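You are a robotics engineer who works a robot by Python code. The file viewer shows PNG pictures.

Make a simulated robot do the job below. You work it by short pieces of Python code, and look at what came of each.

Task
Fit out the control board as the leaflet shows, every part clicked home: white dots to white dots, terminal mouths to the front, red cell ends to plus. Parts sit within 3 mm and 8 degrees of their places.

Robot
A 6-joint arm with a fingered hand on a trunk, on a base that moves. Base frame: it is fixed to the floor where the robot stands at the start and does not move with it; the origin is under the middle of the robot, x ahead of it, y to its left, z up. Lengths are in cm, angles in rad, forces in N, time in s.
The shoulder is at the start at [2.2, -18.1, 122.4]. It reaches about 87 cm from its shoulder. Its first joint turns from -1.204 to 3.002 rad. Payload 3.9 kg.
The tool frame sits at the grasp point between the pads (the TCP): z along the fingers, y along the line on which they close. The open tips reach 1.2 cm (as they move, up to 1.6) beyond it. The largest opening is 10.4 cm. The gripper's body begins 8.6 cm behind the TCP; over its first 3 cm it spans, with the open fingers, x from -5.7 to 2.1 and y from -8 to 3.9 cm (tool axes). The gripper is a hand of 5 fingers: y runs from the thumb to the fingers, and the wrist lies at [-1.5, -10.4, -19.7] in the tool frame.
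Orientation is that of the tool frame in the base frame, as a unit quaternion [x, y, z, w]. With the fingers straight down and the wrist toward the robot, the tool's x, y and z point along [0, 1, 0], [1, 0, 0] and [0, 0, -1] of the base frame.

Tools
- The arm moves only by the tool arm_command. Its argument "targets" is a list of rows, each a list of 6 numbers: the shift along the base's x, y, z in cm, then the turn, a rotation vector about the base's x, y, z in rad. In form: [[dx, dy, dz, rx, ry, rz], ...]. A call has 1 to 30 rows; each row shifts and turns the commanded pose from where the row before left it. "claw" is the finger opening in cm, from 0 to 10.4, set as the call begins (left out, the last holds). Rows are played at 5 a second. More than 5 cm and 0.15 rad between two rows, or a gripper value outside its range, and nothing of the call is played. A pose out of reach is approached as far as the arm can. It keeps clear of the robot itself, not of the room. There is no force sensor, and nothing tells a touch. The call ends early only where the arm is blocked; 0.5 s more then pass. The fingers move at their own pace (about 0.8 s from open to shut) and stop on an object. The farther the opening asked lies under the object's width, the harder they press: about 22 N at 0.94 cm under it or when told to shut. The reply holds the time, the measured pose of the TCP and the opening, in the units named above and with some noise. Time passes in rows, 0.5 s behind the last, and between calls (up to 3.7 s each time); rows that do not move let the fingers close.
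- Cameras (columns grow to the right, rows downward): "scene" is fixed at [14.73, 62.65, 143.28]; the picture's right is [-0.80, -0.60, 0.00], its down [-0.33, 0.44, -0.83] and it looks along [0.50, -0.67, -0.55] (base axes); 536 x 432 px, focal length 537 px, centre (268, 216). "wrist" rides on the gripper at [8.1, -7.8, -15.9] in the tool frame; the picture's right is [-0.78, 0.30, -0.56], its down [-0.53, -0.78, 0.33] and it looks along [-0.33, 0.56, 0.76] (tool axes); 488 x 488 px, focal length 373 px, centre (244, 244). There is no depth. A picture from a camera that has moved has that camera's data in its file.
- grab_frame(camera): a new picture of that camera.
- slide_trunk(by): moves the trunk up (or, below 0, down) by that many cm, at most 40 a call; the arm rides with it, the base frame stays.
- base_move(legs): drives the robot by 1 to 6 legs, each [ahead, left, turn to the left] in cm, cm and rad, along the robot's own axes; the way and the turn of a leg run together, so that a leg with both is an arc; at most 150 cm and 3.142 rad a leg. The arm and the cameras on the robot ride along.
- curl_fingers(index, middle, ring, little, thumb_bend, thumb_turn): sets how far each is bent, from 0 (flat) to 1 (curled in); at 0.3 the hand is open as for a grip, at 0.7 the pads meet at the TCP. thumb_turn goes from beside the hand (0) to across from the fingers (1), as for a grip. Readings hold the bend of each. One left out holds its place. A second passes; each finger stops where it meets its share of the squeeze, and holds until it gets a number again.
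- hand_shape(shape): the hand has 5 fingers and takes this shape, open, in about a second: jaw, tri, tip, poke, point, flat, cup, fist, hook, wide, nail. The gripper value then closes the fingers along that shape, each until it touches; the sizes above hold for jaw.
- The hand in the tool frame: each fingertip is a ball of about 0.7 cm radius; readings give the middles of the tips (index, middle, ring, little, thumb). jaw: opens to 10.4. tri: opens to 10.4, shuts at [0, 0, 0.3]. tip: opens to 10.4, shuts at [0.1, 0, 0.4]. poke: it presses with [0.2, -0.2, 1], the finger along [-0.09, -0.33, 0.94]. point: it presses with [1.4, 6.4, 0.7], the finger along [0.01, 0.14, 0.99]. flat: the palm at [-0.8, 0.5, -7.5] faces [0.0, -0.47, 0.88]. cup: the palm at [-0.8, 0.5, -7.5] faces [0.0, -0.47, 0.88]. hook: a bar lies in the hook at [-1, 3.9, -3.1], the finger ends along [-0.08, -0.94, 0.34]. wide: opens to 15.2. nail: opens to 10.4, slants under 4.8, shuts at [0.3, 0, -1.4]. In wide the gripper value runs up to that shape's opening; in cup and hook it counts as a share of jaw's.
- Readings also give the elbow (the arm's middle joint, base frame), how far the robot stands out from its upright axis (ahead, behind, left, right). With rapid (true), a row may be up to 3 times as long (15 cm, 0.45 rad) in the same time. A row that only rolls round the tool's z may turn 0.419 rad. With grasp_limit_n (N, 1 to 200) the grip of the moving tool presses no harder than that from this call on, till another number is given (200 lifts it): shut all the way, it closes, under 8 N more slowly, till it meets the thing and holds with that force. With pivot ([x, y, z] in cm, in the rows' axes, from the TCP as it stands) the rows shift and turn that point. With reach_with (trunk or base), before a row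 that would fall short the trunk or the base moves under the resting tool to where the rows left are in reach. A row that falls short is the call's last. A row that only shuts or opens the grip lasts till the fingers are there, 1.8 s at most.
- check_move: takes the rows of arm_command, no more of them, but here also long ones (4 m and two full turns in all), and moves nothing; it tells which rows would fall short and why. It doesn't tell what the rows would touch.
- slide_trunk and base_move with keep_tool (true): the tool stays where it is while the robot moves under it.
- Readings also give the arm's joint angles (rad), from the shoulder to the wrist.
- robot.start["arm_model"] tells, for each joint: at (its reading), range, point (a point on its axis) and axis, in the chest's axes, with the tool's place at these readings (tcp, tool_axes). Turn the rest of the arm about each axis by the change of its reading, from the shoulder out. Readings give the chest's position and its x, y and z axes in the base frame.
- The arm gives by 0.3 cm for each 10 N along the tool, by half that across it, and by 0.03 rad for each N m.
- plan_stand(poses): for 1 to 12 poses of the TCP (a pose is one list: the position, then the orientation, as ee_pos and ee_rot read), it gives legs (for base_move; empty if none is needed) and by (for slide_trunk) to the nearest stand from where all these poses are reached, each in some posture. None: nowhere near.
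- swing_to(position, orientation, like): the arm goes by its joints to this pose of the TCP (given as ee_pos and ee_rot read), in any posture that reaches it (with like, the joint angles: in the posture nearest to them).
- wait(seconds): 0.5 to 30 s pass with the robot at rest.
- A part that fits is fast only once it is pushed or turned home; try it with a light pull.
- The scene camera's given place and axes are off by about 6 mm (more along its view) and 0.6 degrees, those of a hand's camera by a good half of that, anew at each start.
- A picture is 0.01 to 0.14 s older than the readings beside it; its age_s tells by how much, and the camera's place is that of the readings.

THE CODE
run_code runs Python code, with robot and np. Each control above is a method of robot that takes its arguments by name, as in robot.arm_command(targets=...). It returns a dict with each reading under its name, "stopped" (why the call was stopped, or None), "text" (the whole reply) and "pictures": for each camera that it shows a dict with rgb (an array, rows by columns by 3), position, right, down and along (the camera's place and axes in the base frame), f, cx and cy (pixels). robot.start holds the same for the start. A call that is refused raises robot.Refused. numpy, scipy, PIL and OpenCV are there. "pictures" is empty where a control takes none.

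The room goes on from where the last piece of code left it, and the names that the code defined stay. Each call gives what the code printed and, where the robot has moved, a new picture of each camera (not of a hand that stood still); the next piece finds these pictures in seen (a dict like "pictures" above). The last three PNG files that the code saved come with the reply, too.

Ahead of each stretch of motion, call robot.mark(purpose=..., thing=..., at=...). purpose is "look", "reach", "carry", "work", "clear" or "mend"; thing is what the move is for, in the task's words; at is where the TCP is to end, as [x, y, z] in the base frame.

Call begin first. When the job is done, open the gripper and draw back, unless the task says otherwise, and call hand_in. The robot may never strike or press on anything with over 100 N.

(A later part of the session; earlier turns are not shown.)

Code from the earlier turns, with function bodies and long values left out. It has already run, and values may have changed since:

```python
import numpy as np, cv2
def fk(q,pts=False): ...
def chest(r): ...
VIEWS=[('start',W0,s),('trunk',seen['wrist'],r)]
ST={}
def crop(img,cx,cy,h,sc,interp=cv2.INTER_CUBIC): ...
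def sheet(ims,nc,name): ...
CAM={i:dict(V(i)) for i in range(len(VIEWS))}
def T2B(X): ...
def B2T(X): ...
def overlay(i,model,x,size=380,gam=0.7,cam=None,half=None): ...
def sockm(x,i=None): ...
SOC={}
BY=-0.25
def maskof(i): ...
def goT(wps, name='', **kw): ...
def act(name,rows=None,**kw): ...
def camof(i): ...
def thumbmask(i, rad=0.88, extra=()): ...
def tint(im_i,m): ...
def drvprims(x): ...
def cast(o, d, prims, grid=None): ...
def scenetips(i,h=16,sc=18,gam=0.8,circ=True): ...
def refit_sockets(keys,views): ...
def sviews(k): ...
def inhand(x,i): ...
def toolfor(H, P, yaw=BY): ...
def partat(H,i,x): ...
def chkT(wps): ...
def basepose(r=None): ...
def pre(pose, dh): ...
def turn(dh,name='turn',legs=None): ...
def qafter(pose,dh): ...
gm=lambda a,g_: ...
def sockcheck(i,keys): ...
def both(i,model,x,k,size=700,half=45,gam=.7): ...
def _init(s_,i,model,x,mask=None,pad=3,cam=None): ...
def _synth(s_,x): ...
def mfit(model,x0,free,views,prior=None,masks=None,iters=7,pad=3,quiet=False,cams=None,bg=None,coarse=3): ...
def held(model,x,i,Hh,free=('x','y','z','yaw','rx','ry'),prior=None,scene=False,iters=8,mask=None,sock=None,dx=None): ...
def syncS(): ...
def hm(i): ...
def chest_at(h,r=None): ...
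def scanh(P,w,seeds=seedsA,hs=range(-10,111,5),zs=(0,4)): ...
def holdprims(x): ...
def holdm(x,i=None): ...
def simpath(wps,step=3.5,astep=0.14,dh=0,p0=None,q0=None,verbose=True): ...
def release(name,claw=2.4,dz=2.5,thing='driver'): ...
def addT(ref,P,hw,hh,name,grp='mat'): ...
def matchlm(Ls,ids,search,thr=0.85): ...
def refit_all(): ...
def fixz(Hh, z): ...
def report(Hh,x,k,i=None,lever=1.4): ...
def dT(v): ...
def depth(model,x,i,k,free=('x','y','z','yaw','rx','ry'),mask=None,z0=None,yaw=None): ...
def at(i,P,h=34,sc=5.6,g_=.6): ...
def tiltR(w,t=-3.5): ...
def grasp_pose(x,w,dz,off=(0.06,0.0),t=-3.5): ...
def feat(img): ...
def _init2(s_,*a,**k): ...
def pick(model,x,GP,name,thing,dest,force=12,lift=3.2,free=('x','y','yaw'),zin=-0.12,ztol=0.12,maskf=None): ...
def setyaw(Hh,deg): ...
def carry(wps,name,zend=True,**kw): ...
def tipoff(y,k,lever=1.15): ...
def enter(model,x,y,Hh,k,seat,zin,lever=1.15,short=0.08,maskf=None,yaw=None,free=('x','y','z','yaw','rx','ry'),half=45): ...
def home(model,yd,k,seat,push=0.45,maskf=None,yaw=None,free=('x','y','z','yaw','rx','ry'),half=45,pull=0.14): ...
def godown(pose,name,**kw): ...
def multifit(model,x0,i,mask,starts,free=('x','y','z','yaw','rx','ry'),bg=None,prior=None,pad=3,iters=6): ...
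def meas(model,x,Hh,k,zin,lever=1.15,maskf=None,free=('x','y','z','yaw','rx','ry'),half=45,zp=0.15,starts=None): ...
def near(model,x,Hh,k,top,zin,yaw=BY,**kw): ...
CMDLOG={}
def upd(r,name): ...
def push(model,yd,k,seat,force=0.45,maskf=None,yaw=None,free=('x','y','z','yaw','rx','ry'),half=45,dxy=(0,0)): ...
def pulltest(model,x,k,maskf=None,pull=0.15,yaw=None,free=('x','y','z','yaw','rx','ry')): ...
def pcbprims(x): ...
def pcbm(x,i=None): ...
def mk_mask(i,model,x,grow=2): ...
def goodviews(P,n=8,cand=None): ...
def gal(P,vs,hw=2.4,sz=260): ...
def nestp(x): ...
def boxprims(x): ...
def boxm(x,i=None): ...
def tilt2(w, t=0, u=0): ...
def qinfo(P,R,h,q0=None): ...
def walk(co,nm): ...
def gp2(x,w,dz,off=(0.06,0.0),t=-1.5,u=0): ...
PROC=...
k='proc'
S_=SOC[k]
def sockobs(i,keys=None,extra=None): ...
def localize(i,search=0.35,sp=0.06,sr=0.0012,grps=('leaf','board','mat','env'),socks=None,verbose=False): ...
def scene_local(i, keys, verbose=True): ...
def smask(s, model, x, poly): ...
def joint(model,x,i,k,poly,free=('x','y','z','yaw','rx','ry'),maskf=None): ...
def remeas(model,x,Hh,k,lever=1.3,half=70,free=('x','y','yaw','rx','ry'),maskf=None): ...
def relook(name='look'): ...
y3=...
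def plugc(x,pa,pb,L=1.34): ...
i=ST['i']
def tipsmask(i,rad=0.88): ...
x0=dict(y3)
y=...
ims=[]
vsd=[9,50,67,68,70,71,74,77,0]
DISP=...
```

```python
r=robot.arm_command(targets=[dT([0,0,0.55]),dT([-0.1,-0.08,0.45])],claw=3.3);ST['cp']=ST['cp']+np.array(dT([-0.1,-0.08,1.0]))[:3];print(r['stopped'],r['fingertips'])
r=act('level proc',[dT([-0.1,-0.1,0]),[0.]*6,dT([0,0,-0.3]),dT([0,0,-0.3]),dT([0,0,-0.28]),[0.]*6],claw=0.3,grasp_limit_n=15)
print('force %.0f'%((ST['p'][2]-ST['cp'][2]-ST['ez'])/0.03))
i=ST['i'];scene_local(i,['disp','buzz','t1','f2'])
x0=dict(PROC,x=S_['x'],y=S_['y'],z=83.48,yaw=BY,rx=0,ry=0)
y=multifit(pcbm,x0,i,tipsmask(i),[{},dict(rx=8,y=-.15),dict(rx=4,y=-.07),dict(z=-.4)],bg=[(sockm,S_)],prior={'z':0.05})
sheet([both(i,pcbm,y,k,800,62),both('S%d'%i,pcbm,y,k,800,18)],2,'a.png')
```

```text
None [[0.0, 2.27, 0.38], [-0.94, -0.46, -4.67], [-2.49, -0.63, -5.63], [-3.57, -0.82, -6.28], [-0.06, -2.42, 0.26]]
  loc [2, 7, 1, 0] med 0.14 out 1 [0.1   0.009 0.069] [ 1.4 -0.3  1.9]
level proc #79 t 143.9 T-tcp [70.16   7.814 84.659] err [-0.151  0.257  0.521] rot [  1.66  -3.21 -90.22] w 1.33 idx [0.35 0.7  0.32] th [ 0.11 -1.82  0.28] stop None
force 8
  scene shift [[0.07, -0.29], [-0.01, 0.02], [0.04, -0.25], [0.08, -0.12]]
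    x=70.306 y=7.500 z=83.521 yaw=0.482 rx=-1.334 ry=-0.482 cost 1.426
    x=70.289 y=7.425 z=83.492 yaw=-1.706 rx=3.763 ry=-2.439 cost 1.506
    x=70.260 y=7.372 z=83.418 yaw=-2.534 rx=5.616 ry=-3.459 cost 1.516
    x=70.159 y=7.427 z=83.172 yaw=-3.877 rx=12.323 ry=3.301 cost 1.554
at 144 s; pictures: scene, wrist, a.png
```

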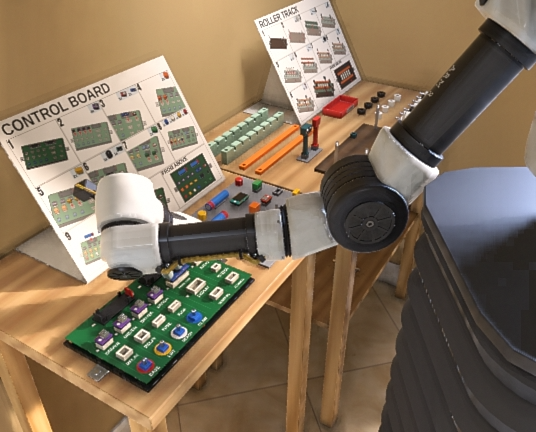

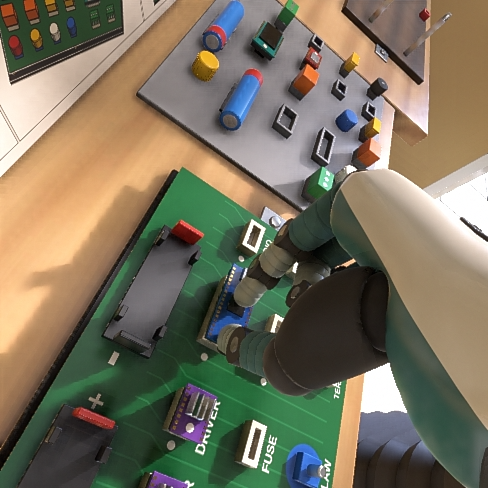

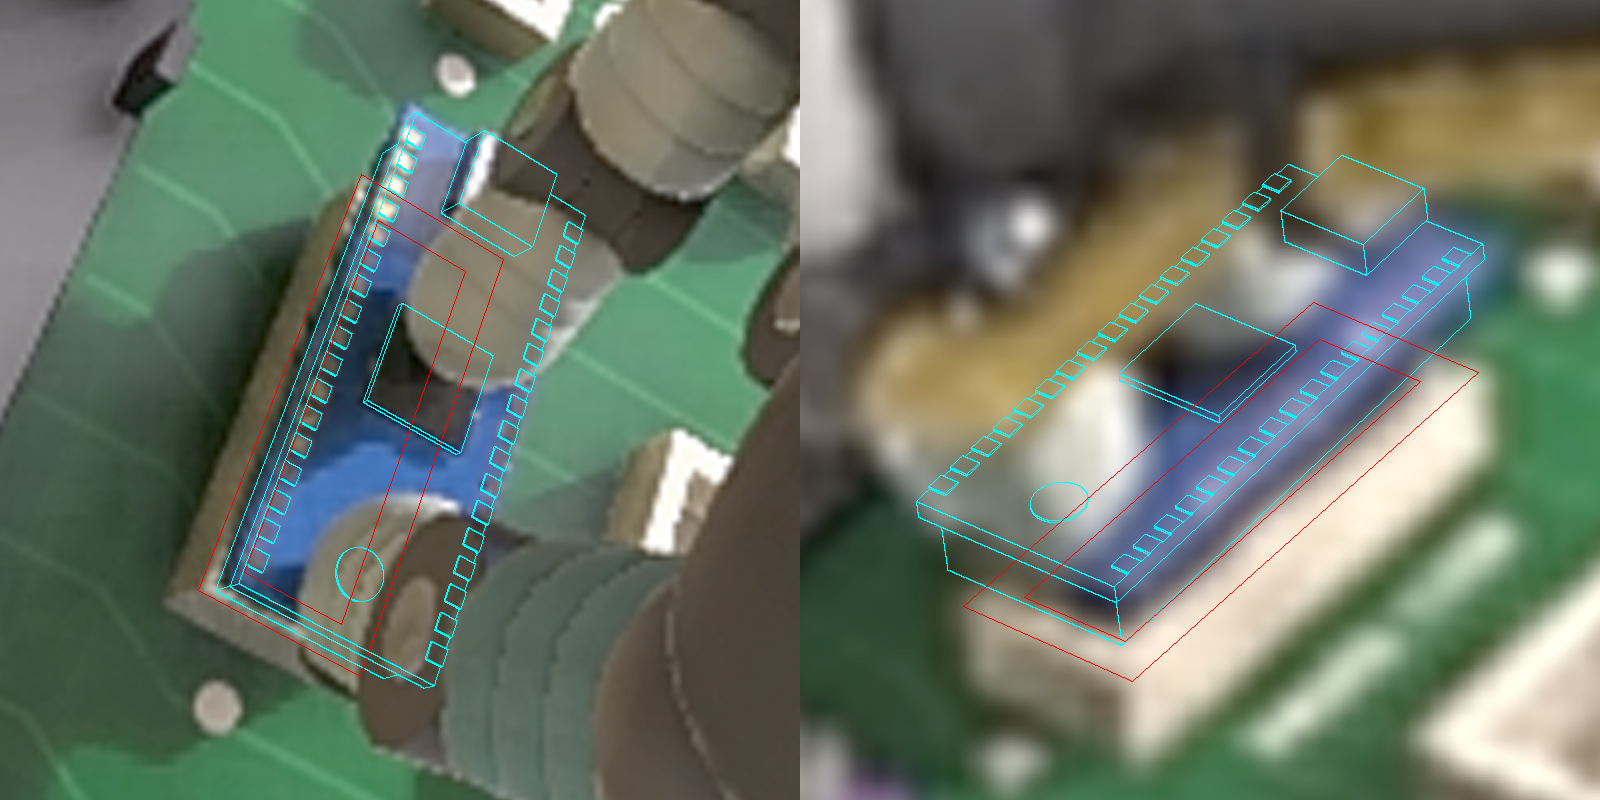

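```python
r=act('press proc',[dT([0,-0.1,-0.2]),dT([0,0,-0.25]),dT([0,0,-0.25]),[0.]*6],grasp_limit_n=4)
print('force %.0f'%((ST['p'][2]-ST['cp'][2]-ST['ez'])/0.03))
i=ST['i'];scene_local(i,['disp','buzz','t1','f2'])
x0=dict(PROC,x=S_['x'],y=S_['y'],z=83.05,yaw=BY,rx=0,ry=0)
y=multifit(pcbm,x0,i,tipsmask(i),[{},dict(z=.4),dict(z=.2,rx=-4,y=.07),dict(z=.2,rx=4,y=-.07)],bg=[(sockm,S_)],prior={'z':0.05})
sheet([both(i,pcbm,y,k,800,62),both('S%d'%i,pcbm,y,k,800,18)],2,'a.png')
```

```text
loc [3, 5, 1, 3] med 0.10 out 1 [0.12  0.013 0.002] [-0.  -1.6 -0.6]
press proc #80 t 145.3 T-tcp [70.342  7.645 84.376] err [0.031 0.189 0.938] rot [  1.94  -3.46 -90.17] w 1.47 idx [0.23 0.59 0.2 ] th [ 0.   -1.95  0.35] stop None
force 22
  scene shift [[-0.03, -0.2], [0.0, 0.01], [0.05, -0.25], [0.1, -0.18]]
    x=70.230 y=7.422 z=83.022 yaw=-1.373 rx=-12.775 ry=0.945 cost 1.418
    x=70.378 y=7.665 z=83.377 yaw=-8.681 rx=7.649 ry=-3.408 cost 1.431
    x=70.194 y=7.458 z=82.927 yaw=-4.536 rx=-4.402 ry=1.315 cost 1.439
    x=70.288 y=7.457 z=83.170 yaw=-6.685 rx=0.453 ry=-3.253 cost 1.457
at 145 s; pictures: scene, wrist, a.png
```

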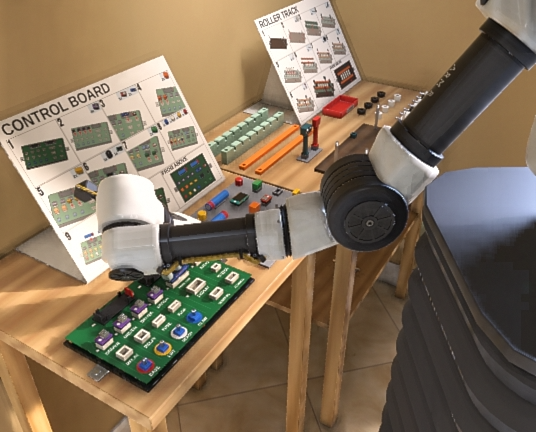

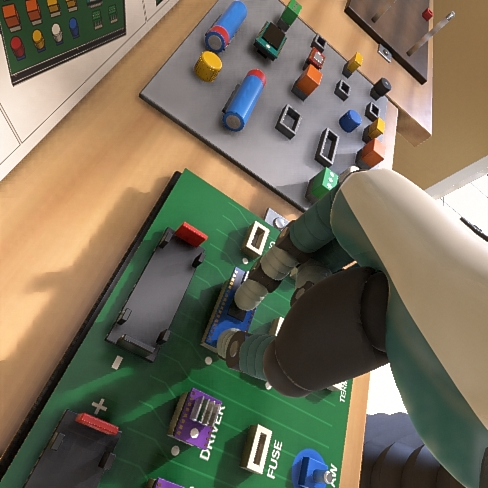

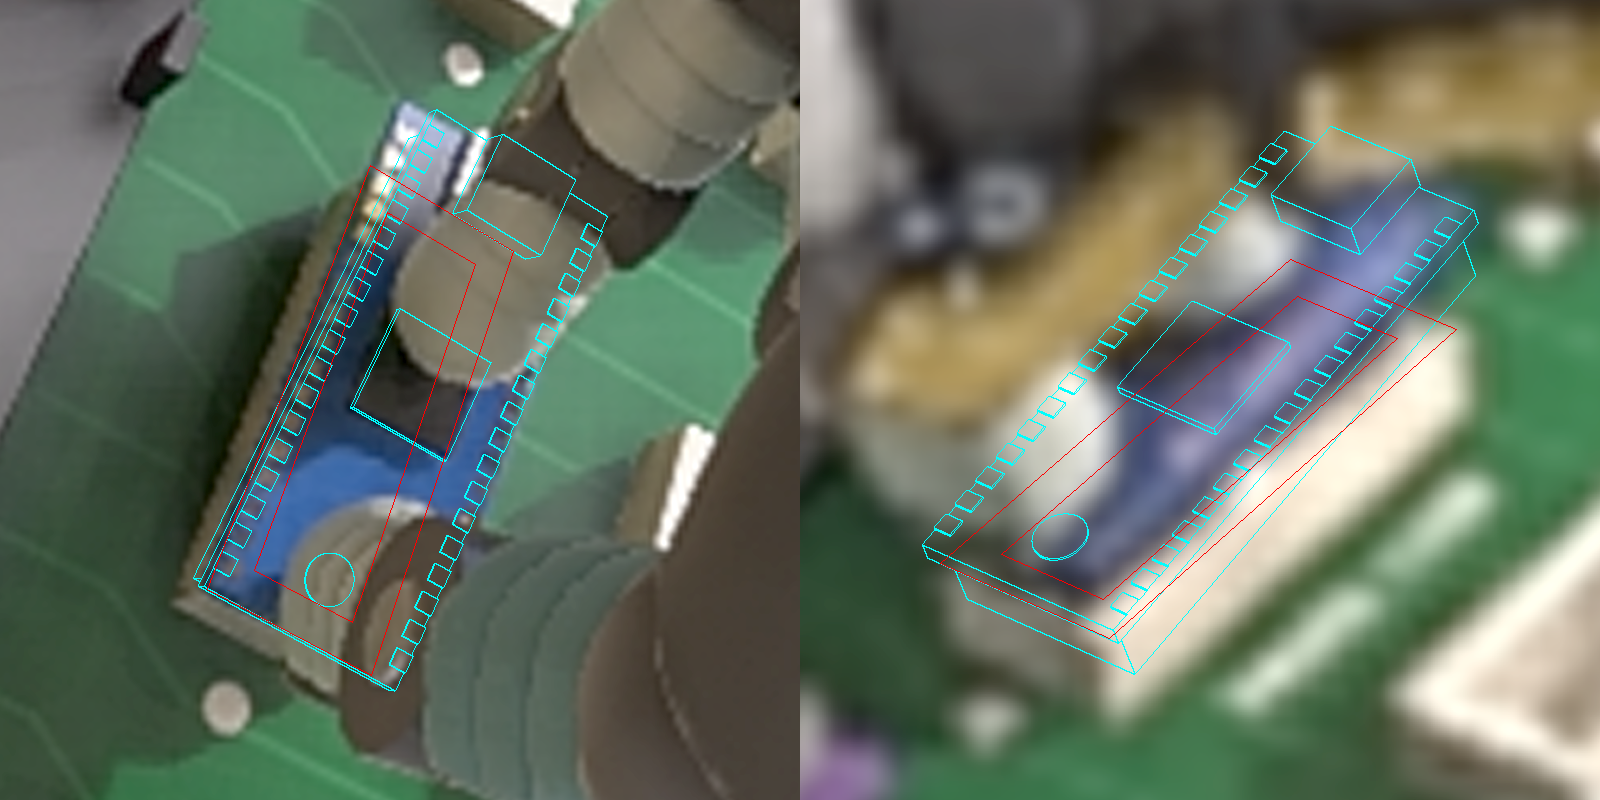

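```python
x0=dict(PROC,x=S_['x'],y=S_['y']+.1,z=83.42,yaw=BY,rx=-5,ry=0)
y=multifit(pcbm,x0,i,tipsmask(i),[{},dict(x=.1,ry=4),dict(x=.15,ry=6,y=.05),dict(rx=-3,y=.1,x=.1),dict(rx=3,x=.1,ry=5),dict(x=.1,y=.1,z=.05,ry=8,rx=-2)],bg=[(sockm,S_)],prior={'z':0.05,'yaw':1})
print(plugc(y,.45,1.75,1.38));print(plugc(y,.83,2.15,.68))
sheet([both(i,pcbm,y,k,800,62),both('S%d'%i,pcbm,y,k,800,18),gm(crop(CAM[i]['rgb'],230,310,62,800/124),.7),at('S%d'%i,[70.3,7.4,83.2],18,800/36,.7)],2,'a.png')
```

```text
x=70.426 y=7.618 z=83.422 yaw=-1.045 rx=-5.208 ry=3.401 cost 1.397
    x=70.332 y=7.564 z=83.255 yaw=-2.402 rx=-8.331 ry=0.441 cost 1.453
    x=70.435 y=7.691 z=83.491 yaw=-2.824 rx=-5.984 ry=-2.144 cost 1.467
    x=70.388 y=7.643 z=83.388 yaw=-2.394 rx=-6.968 ry=-2.886 cost 1.468
[[-0.413 -1.68  -0.078]
 [-0.368  1.805 -0.396]
 [ 0.485 -1.697 -0.132]
 [ 0.53   1.789 -0.449]]
[[-0.755 -2.009  0.676]
 [-0.7    2.273  0.287]
 [ 0.902 -2.039  0.578]
 [ 0.957  2.243  0.188]]
at 145 s; pictures: a.png
```

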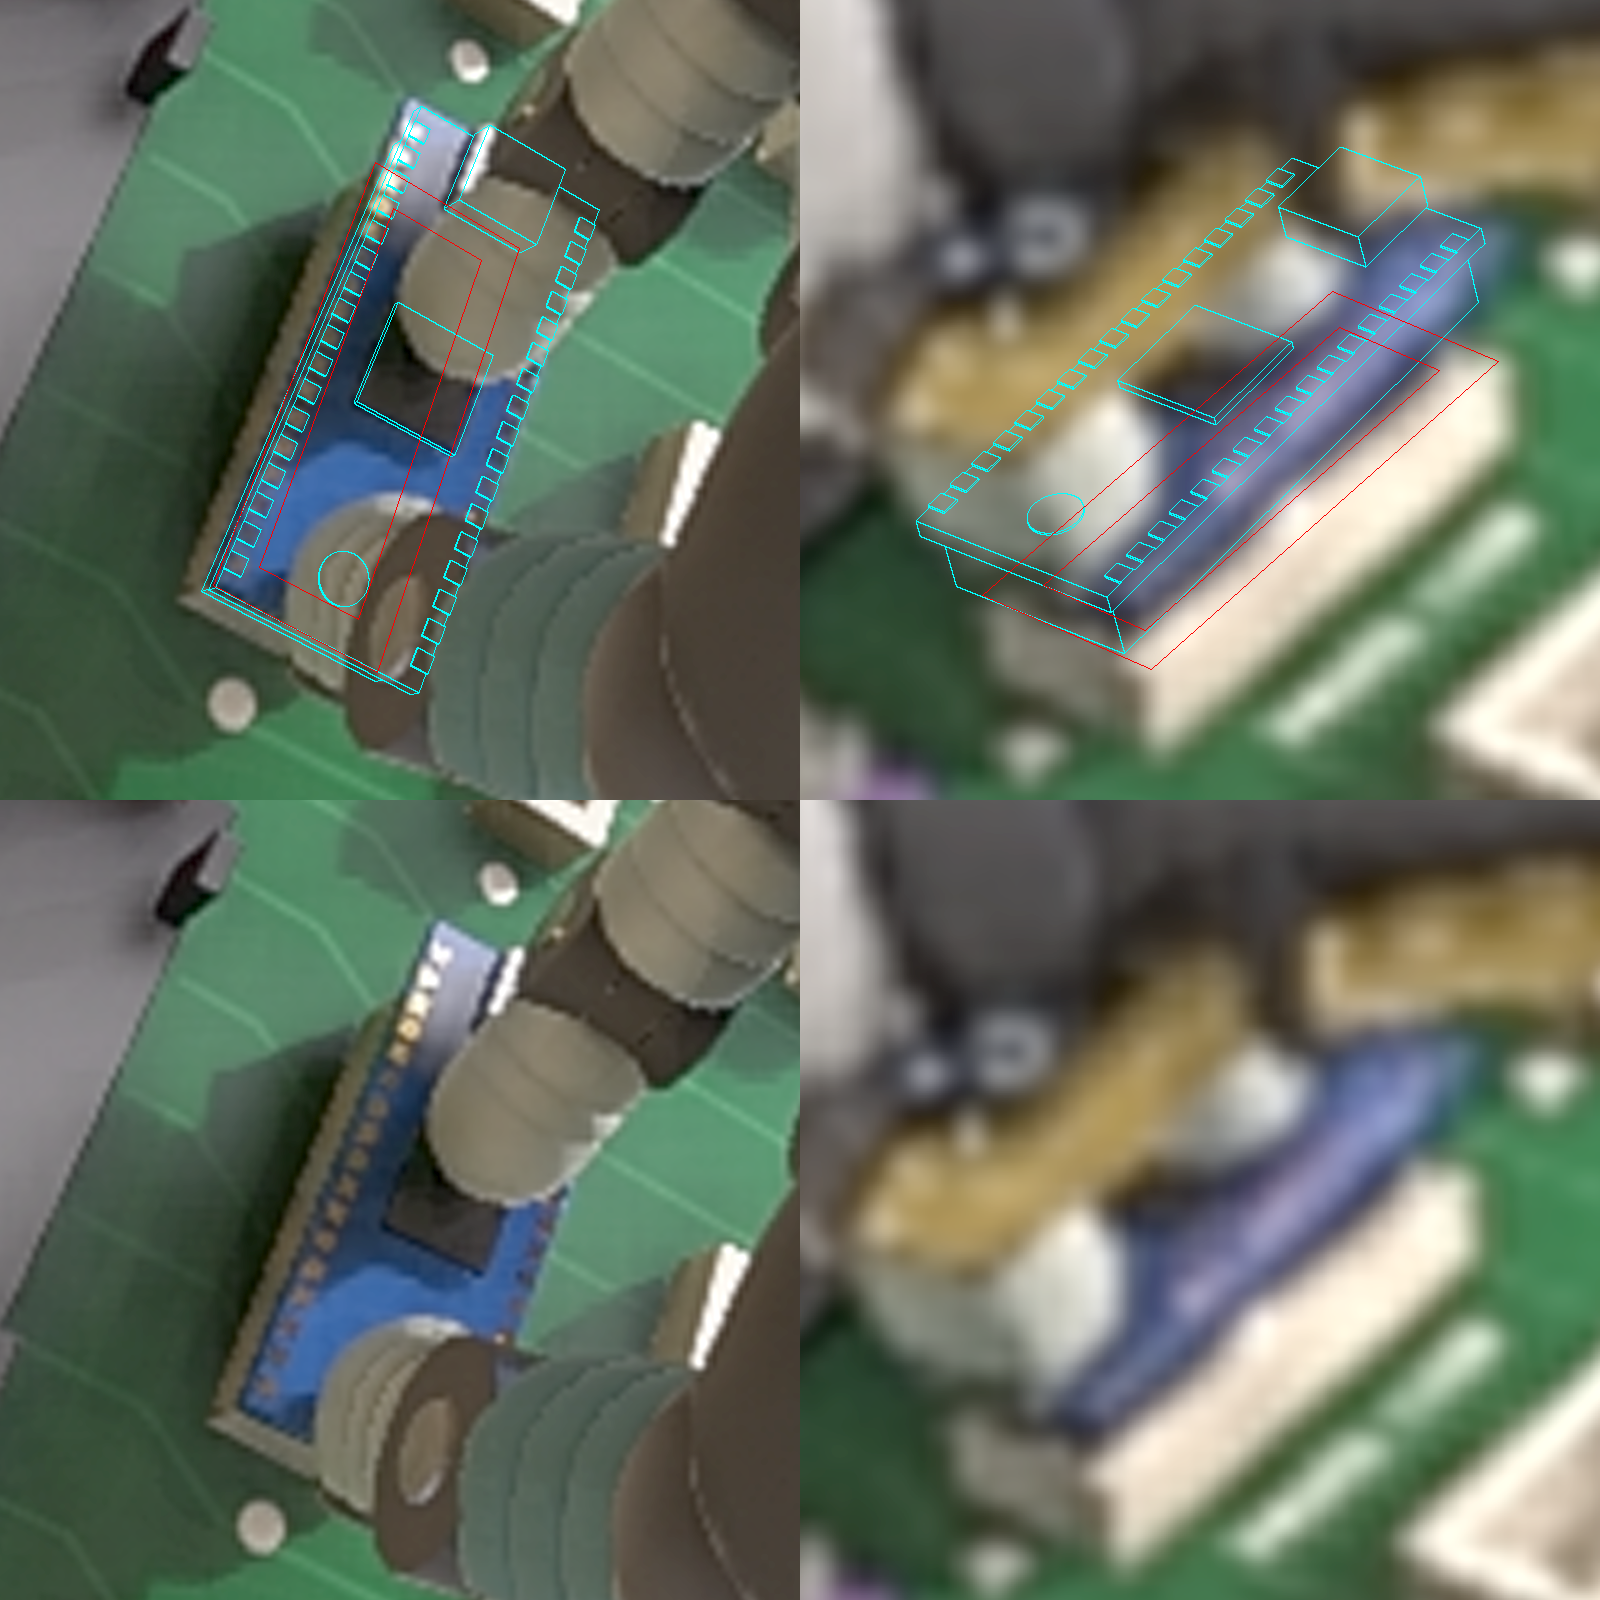

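```python
r=act('relift proc',[dT([0,0,0.6]),dT([-0.05,-0.1,0.55]),dT([-0.05,-0.1,0]),[0.]*6],grasp_limit_n=15)
i=ST['i'];scene_local(i,['disp','buzz','t1','f2'])
x0=dict(PROC,x=S_['x'],y=S_['y']+.1,z=83.48,yaw=BY,rx=-5,ry=0)
y=multifit(pcbm,x0,i,tipsmask(i),[{},dict(x=.1,ry=4),dict(rx=-5,y=.1),dict(rx=5,y=-.1),dict(rx=-5,y=.1,x=.1,ry=4)],bg=[(sockm,S_)],prior={'z':0.05,'yaw':1})
f=np.array(r['fingertips']);print([B2T(ST['p']+ST['R']@f[j]) for j in(0,4)])
sheet([both(i,pcbm,y,k,800,62),both('S%d'%i,pcbm,y,k,800,18)],2,'a.png')
```

```text
loc [3, 6, 1, 4] med 0.12 out 1 [ 0.124 -0.002  0.015] [ 1.1 -0.5 -0.5]
relift proc #81 t 146.3 T-tcp [70.265  7.835 85.01 ] err [0.054 0.579 0.423] rot [  2.18  -2.92 -90.04] w 1.09 idx [ 0.33 -0.29 -0.18] th [ 0.11 -1.51  0.18] stop None
  scene shift [[0.0, -0.23], [-0.02, -0.02], [0.06, -0.25], [0.12, -0.17]]
    x=70.388 y=7.319 z=83.618 yaw=0.194 rx=12.334 ry=0.353 cost 0.946
    x=70.378 y=7.419 z=83.615 yaw=2.691 rx=6.233 ry=0.253 cost 0.991
    x=70.341 y=7.374 z=83.517 yaw=2.691 rx=6.185 ry=0.123 cost 0.998
    x=70.366 y=7.407 z=83.583 yaw=2.769 rx=6.182 ry=0.513 cost 0.998
[array([70.585,  8.126, 85.206]), array([70.387,  9.344, 84.825])]
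at 148 s; pictures: scene, wrist, a.png
```

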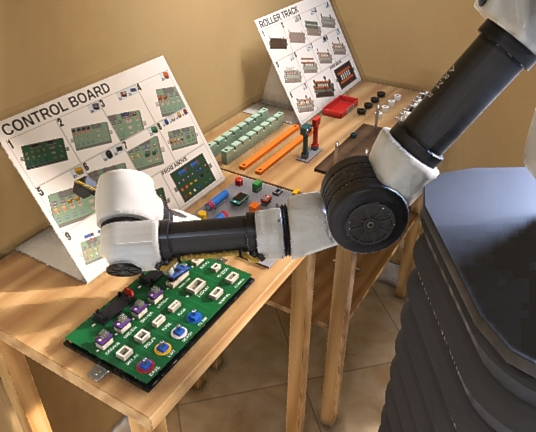

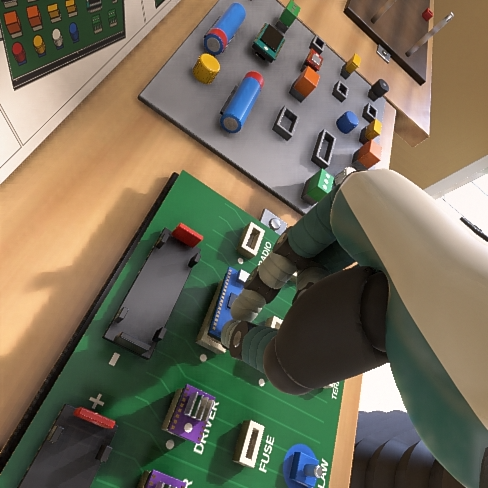

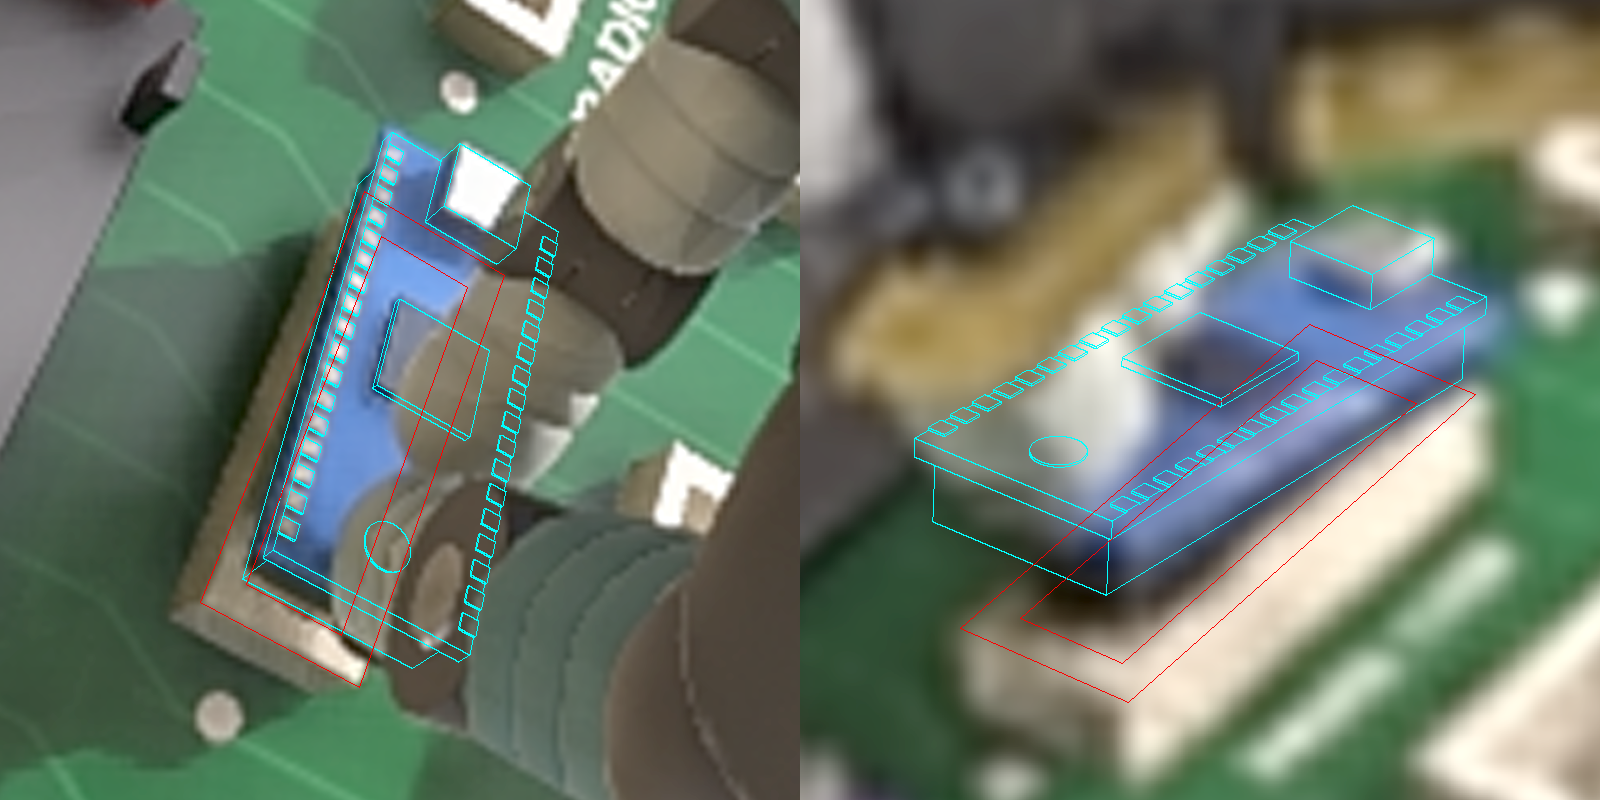

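```python
r=relook();print(r['bend'],r['joint angles'])
i=ST['i'];scene_local(i,['disp','buzz','t1','f2'])
x0=dict(PROC,x=S_['x'],y=S_['y']-.2,z=83.48,yaw=BY,rx=12,ry=0)
y=multifit(pcbm,x0,i,tipsmask(i),[{},dict(x=.1,ry=4),dict(rx=-6,y=.1)],bg=[(sockm,S_)],prior={'z':0.05,'yaw':1})
f=np.array(r['fingertips']);print([B2T(ST['p']+ST['R']@f[j]) for j in(0,4)])
sheet([both(i,pcbm,y,k,800,62),both('S%d'%i,pcbm,y,k,800,18)],2,'a.png')
```

```text
loc [3, 6, 1, 4] med 0.13 out 1 [ 0.128 -0.012  0.022] [ 1.3 -0.5 -0.6]
look #82 t 146.3 T-tcp [70.266  7.826 85.025] err [0.055 0.569 0.437] rot [  2.2   -2.9  -90.05] w 1.09 idx [ 0.33 -0.29 -0.18] th [ 0.11 -1.51  0.18] stop None
[0.75, 1.0, 1.0, 1.0, 0.63, 1.0] [0.485, -0.031, 0.0, 1.005, -0.609, -1.806, 2.129]
  scene shift [[-0.06, -0.22], [-0.06, -0.02], [0.06, -0.26], [0.1, -0.14]]
    x=70.336 y=7.237 z=83.489 yaw=0.473 rx=11.850 ry=0.539 cost 0.966
    x=70.333 y=7.230 z=83.473 yaw=0.523 rx=11.620 ry=0.230 cost 0.967
    x=70.318 y=7.207 z=83.436 yaw=0.672 rx=11.523 ry=0.814 cost 0.970
[array([70.586,  8.117, 85.221]), array([70.389,  9.334, 84.84 ])]
at 152 s; pictures: a.png
```

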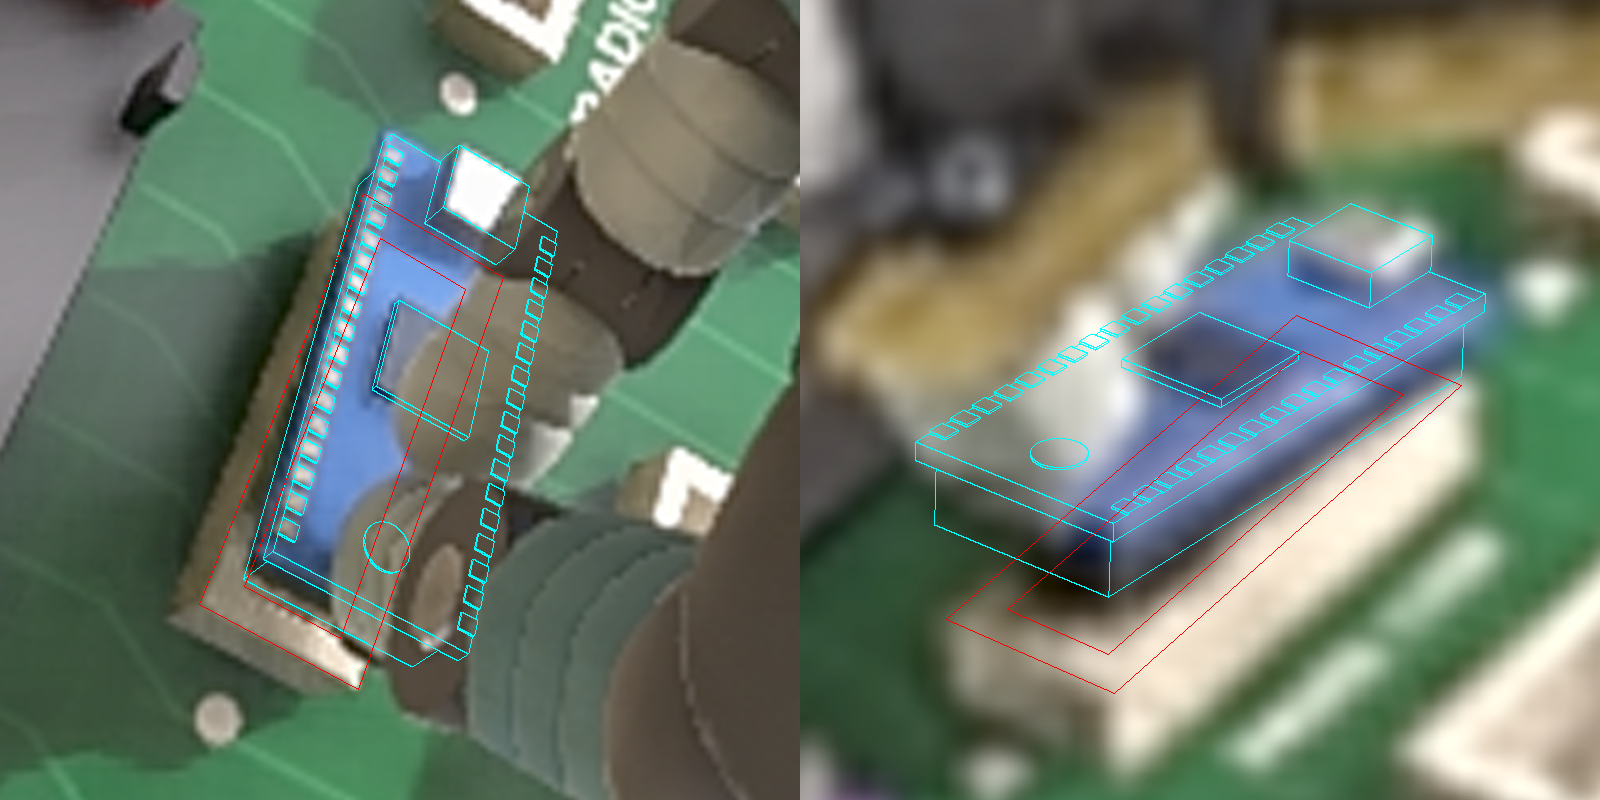

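```python
for j in range(69,83):
    r_=VIEWS[j][2];c_0,C_0=chest(r_);p_,R_=fk(np.array(r_['joint angles']))
    print(j,VIEWS[j][0],r_['robot x, y, heading'],r_['chest position'],r_['chest axes'][0],'ee',np.round(B2T(r_['ee_pos']),2),'fk',np.round(B2T(c_0+C_0@p_),2),'cmd',np.round(B2T(CMDLOG[j][0]),2),r_['joint angles'])
print(VIEWS[81][2]['text'])
g_=robot.grab_frame(camera='wrist');print(g_['text'])
print(robot.check_move(targets=[[0.]*6])['text'])
```

```text
69 lift proc [13.17, 11.49, 0.669] [10.9, 9.28, 134.5] [0.783, 0.622, -0.0003] ee [ 68.28 -12.44  84.93] fk [ 68.22 -12.26  85.28] cmd [ 68.55 -12.53  84.79] [-0.082, 0.401, 0.0, 1.63, -0.286, -1.581, 1.81]
70 near proc [13.17, 11.49, 0.669] [10.87, 9.54, 134.56] [0.783, 0.622, -0.0015] ee [70.6   7.08 84.1 ] fk [70.4   7.34 84.38] cmd [70.61  7.36 83.73] [0.515, -0.012, 0.0, 0.937, -0.569, -1.791, 2.124]
71 align proc [13.17, 11.49, 0.669] [10.87, 9.56, 134.56] [0.783, 0.622, -0.0016] ee [70.07  7.6  83.66] fk [70.03  7.77 83.93] cmd [70.3   7.71 83.34] [0.496, -0.033, 0.0, 0.939, -0.613, -1.768, 2.159]
72 nudge proc [13.17, 11.49, 0.669] [10.87, 9.56, 134.56] [0.783, 0.622, -0.0016] ee [70.07  7.6  83.66] fk [70.03  7.77 83.93] cmd [70.35  7.67 83.34] [0.496, -0.033, 0.0, 0.939, -0.613, -1.768, 2.159]
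73 look [13.17, 11.49, 0.669] [10.87, 9.56, 134.56] [0.783, 0.622, -0.0016] ee [70.07  7.6  83.66] fk [70.03  7.77 83.93] cmd [70.35  7.67 83.34] [0.496, -0.033, 0.0, 0.939, -0.613, -1.768, 2.159]
74 nudge proc [13.17, 11.49, 0.669] [10.84, 9.56, 134.56] [0.783, 0.622, -0.0014] ee [70.32  7.57 83.46] fk [70.11  7.7  83.81] cmd [70.39  7.64 83.24] [0.499, -0.031, 0.0, 0.93, -0.611, -1.763, 2.162]
75 enter proc [13.17, 11.49, 0.669] [10.73, 9.54, 134.57] [0.783, 0.622, -0.0007] ee [70.24  7.64 83.26] fk [70.15  7.77 83.62] cmd [70.42  7.59 82.68] [0.503, -0.031, 0.0, 0.916, -0.609, -1.752, 2.169]
76 slide proc [13.17, 11.49, 0.669] [10.92, 9.44, 134.59] [0.7831, 0.6219, -0.0013] ee [70.3   7.4  83.02] fk [70.17  7.54 83.28] cmd [70.47  7.49 82.67] [0.501, -0.03, 0.0, 0.909, -0.607, -1.747, 2.171]
77 open proc [13.17, 11.49, 0.669] [10.94, 9.46, 134.59] [0.783, 0.622, -0.0014] ee [70.01  7.54 84.81] fk [70.05  7.47 85.2 ] cmd [70.47  7.49 84.57] [0.487, -0.031, 0.0, 0.993, -0.618, -1.805, 2.131]
78 level proc [13.17, 11.49, 0.669] [10.78, 9.58, 134.57] [0.7829, 0.6222, -0.0008] ee [70.31  7.71 84.6 ] fk [70.14  8.11 84.89] cmd [70.51  7.74 84.02] [0.503, -0.037, 0.0, 0.956, -0.621, -1.789, 2.147]
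79 level proc [13.17, 11.49, 0.669] [10.81, 9.62, 134.62] [0.7829, 0.6221, -0.0011] ee [69.98  7.69 84.59] fk [69.85  8.04 84.93] cmd [70.31  7.56 84.14] [0.492, -0.037, 0.0, 0.977, -0.614, -1.798, 2.142]
80 press proc [13.17, 11.49, 0.669] [10.65, 9.6, 134.49] [0.783, 0.622, -0.0006] ee [70.17  7.48 84.43] fk [70.1   7.8  84.63] cmd [70.31  7.46 83.44] [0.496, -0.031, 0.0, 0.962, -0.613, -1.782, 2.149]
81 relift proc [13.17, 11.51, 0.669] [10.8, 9.68, 134.51] [0.7827, 0.6224, -0.0021] ee [70.05  7.69 85.02] fk [69.97  7.82 85.24] cmd [70.21  7.26 84.59] [0.485, -0.031, 0.0, 1.005, -0.609, -1.806, 2.129]
82 look [13.17, 11.51, 0.669] [10.8, 9.68, 134.51] [0.7827, 0.6224, -0.0021] ee [70.05  7.69 85.02] fk [69.97  7.82 85.24] cmd [70.21  7.26 84.59] [0.485, -0.031, 0.0, 1.005, -0.609, -1.806, 2.129]
time_s: 146.3
ee_pos: [68.85, 15.01, 85.02]
ee_rot: [0.998, 0.052, 0.029, 0.004]
width: 1.09
shape: tip
bend: [0.75, 1.0, 1.0, 1.0, 0.63, 1.0]
fingertips: [[0.33, -0.29, -0.18], [-0.73, -0.27, -5.89], [-2.48, -0.47, -6.43], [-3.72, -0.64, -7.0], [0.11, -1.51, 0.18]]
joint angles: [0.485, -0.031, 0.0, 1.005, -0.609, -1.806, 2.129]
elbow: [38.55, 9.84, 106.32]
joints allow a turn about the tool's z of: [0.873, -4.887]
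trunk travel left (down, up): [-44.9, 0.8]
robot x, y, heading: [13.17, 11.51, 0.669]
stands out: [54.2, 31.1, 28.4, 36.0]
chest position: [10.8, 9.68, 134.51]
chest axes: [[0.7827, 0.6224, -0.0021], [-0.6224, 0.7827, 0.0001], [0.0017, 0.0012, 1.0]]
taken
every row is in reach
fingertips at the last pose, as now bent (base frame): [[69.2, 15.0, 85.1], [67.7, 14.8, 90.7], [66.0, 14.8, 91.2], [64.7, 14.9, 91.8], [68.8, 16.1, 84.6]]
at 154 s; pictures: scene, wrist
```

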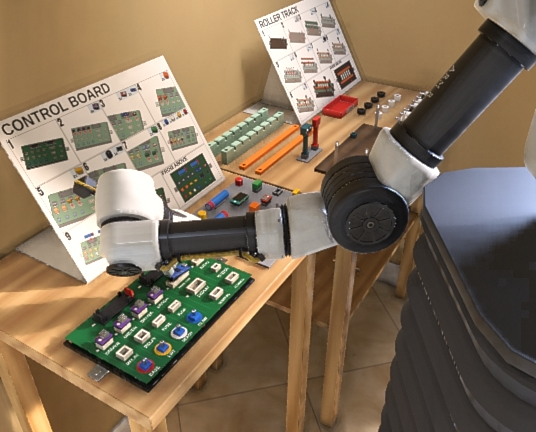

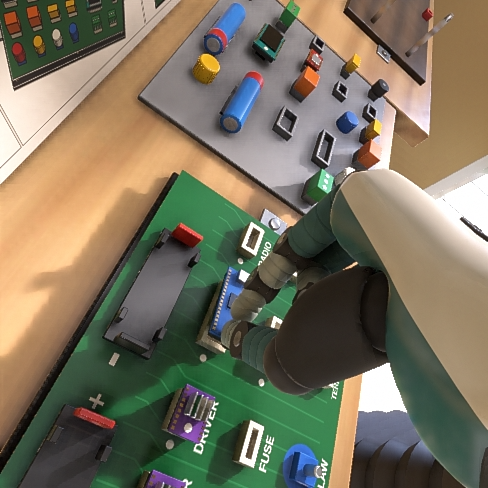

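```python
r=robot.arm_command(targets=[dT([-0.06,-0.28,0]),dT([-0.06,-0.25,0])],claw=0.9,grasp_limit_n=8);ST['cp']=ST['cp']+np.array(dT([-0.12,-0.53,0]))[:3];print(r['fingertips'])
r=act('over proc',[dT([0,0,-0.12]),[0.]*6],claw=0.0)
f=np.array(r['fingertips']);print([B2T(ST['p']+ST['R']@f[j]) for j in(0,4)]);i=ST['i']
sheet([both(i,pcbm,y,k,800,62),both('S%d'%i,pcbm,y,k,800,18)],2,'a.png')
```

```text
[[0.0, 1.12, 0.36], [-0.86, -0.45, -4.82], [-2.55, -0.73, -5.57], [-3.58, -0.74, -6.09], [-0.13, -2.23, 0.44]]
  loc [4, 5, 1, 3] med 0.12 out 1 [ 0.125 -0.003  0.008] [0.1 0.3 0.1]
over proc #83 t 158.3 T-tcp [70.261  7.157 85.094] err [0.17  0.43  0.626] rot [  2.33  -3.   -90.08] w 0.43 idx [0.19 0.31 0.36] th [-0.11 -2.11  0.55] stop None
[array([70.471,  6.844, 84.748]), array([70.188,  9.263, 84.523])]
at 158 s; pictures: scene, wrist, a.png
```

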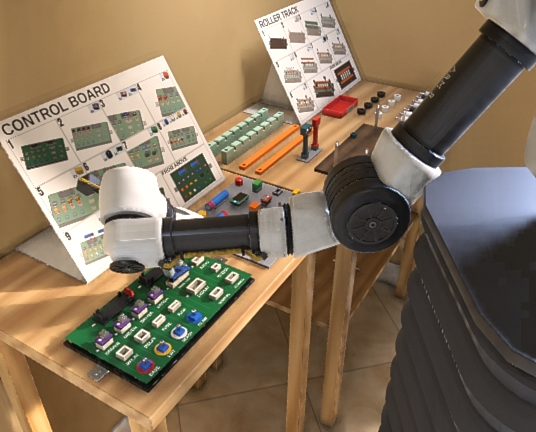

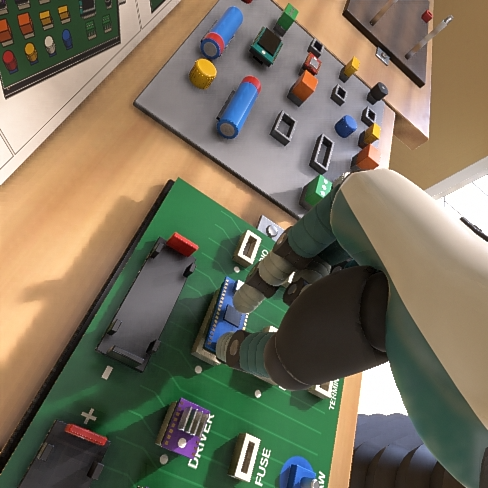

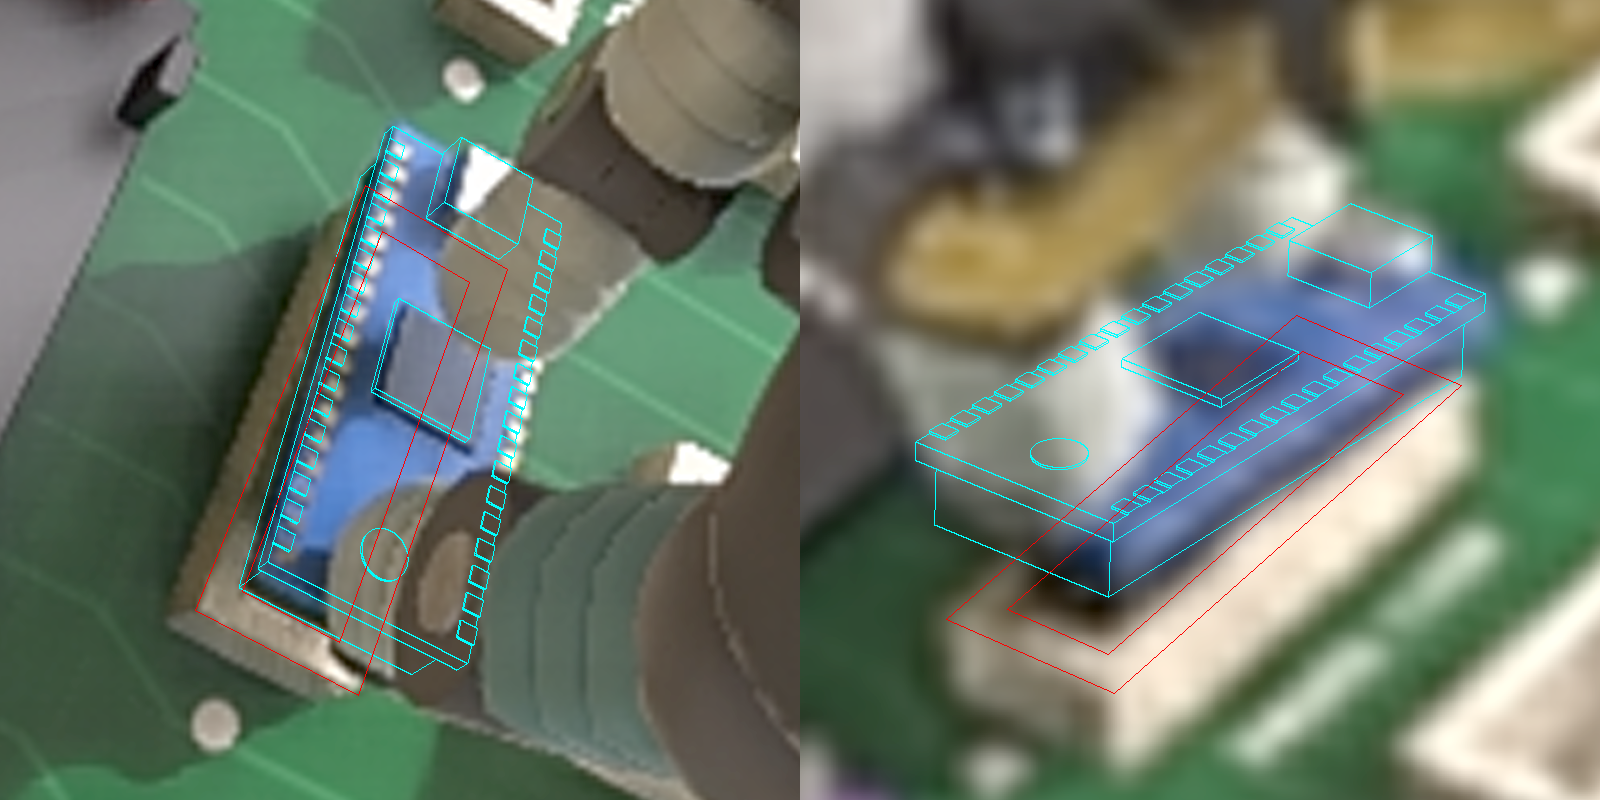

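```python
r=robot.arm_command(targets=[dT([0,0.25,0.3]),dT([0,0.1,0.6]),dT([0,0,0.45])],claw=4.6);ST['cp']=ST['cp']+np.array(dT([0,0.35,1.35]))[:3];print(r['fingertips'])
r=robot.hand_shape(shape='poke');r=upd(r,'poke');print(r['fingertips'],r['bend'])
i=ST['i'];scene_local(i,['disp','buzz','t1','f2'])
sheet([both(i,pcbm,y,k,800,62),both('S%d'%i,pcbm,y,k,800,18)],2,'a.png')
```

```text
[[0.07, 2.98, 0.46], [-0.86, -0.45, -4.82], [-2.5, -0.72, -5.5], [-3.55, -0.77, -6.2], [-0.08, -3.14, 0.27]]
  loc [6, 8, 1, 0] med 0.15 out 0 [ 0.103 -0.056 -0.04 ] [ 0.4 -0.8 -0.4]
poke #84 t 161.0 T-tcp [70.098  7.012 86.219] err [ 0.007 -0.065  0.402] rot [  1.53  -3.39 -90.1 ] w 0.02 idx [0.17 0.23 0.37] th [ 1.19  0.07 -3.79] stop None
[[0.17, 0.23, 0.37], [-0.87, -0.37, -4.44], [-2.47, -0.72, -5.23], [-3.76, -0.87, -5.64], [1.19, 0.07, -3.79]] [0.7, 0.91, 0.93, 0.92, 1.0, 0.93]
  scene shift [[-0.0, -0.2], [0.02, 0.01], [0.03, -0.26], [0.15, -0.08]]
at 161 s; pictures: scene, wrist, a.png
```

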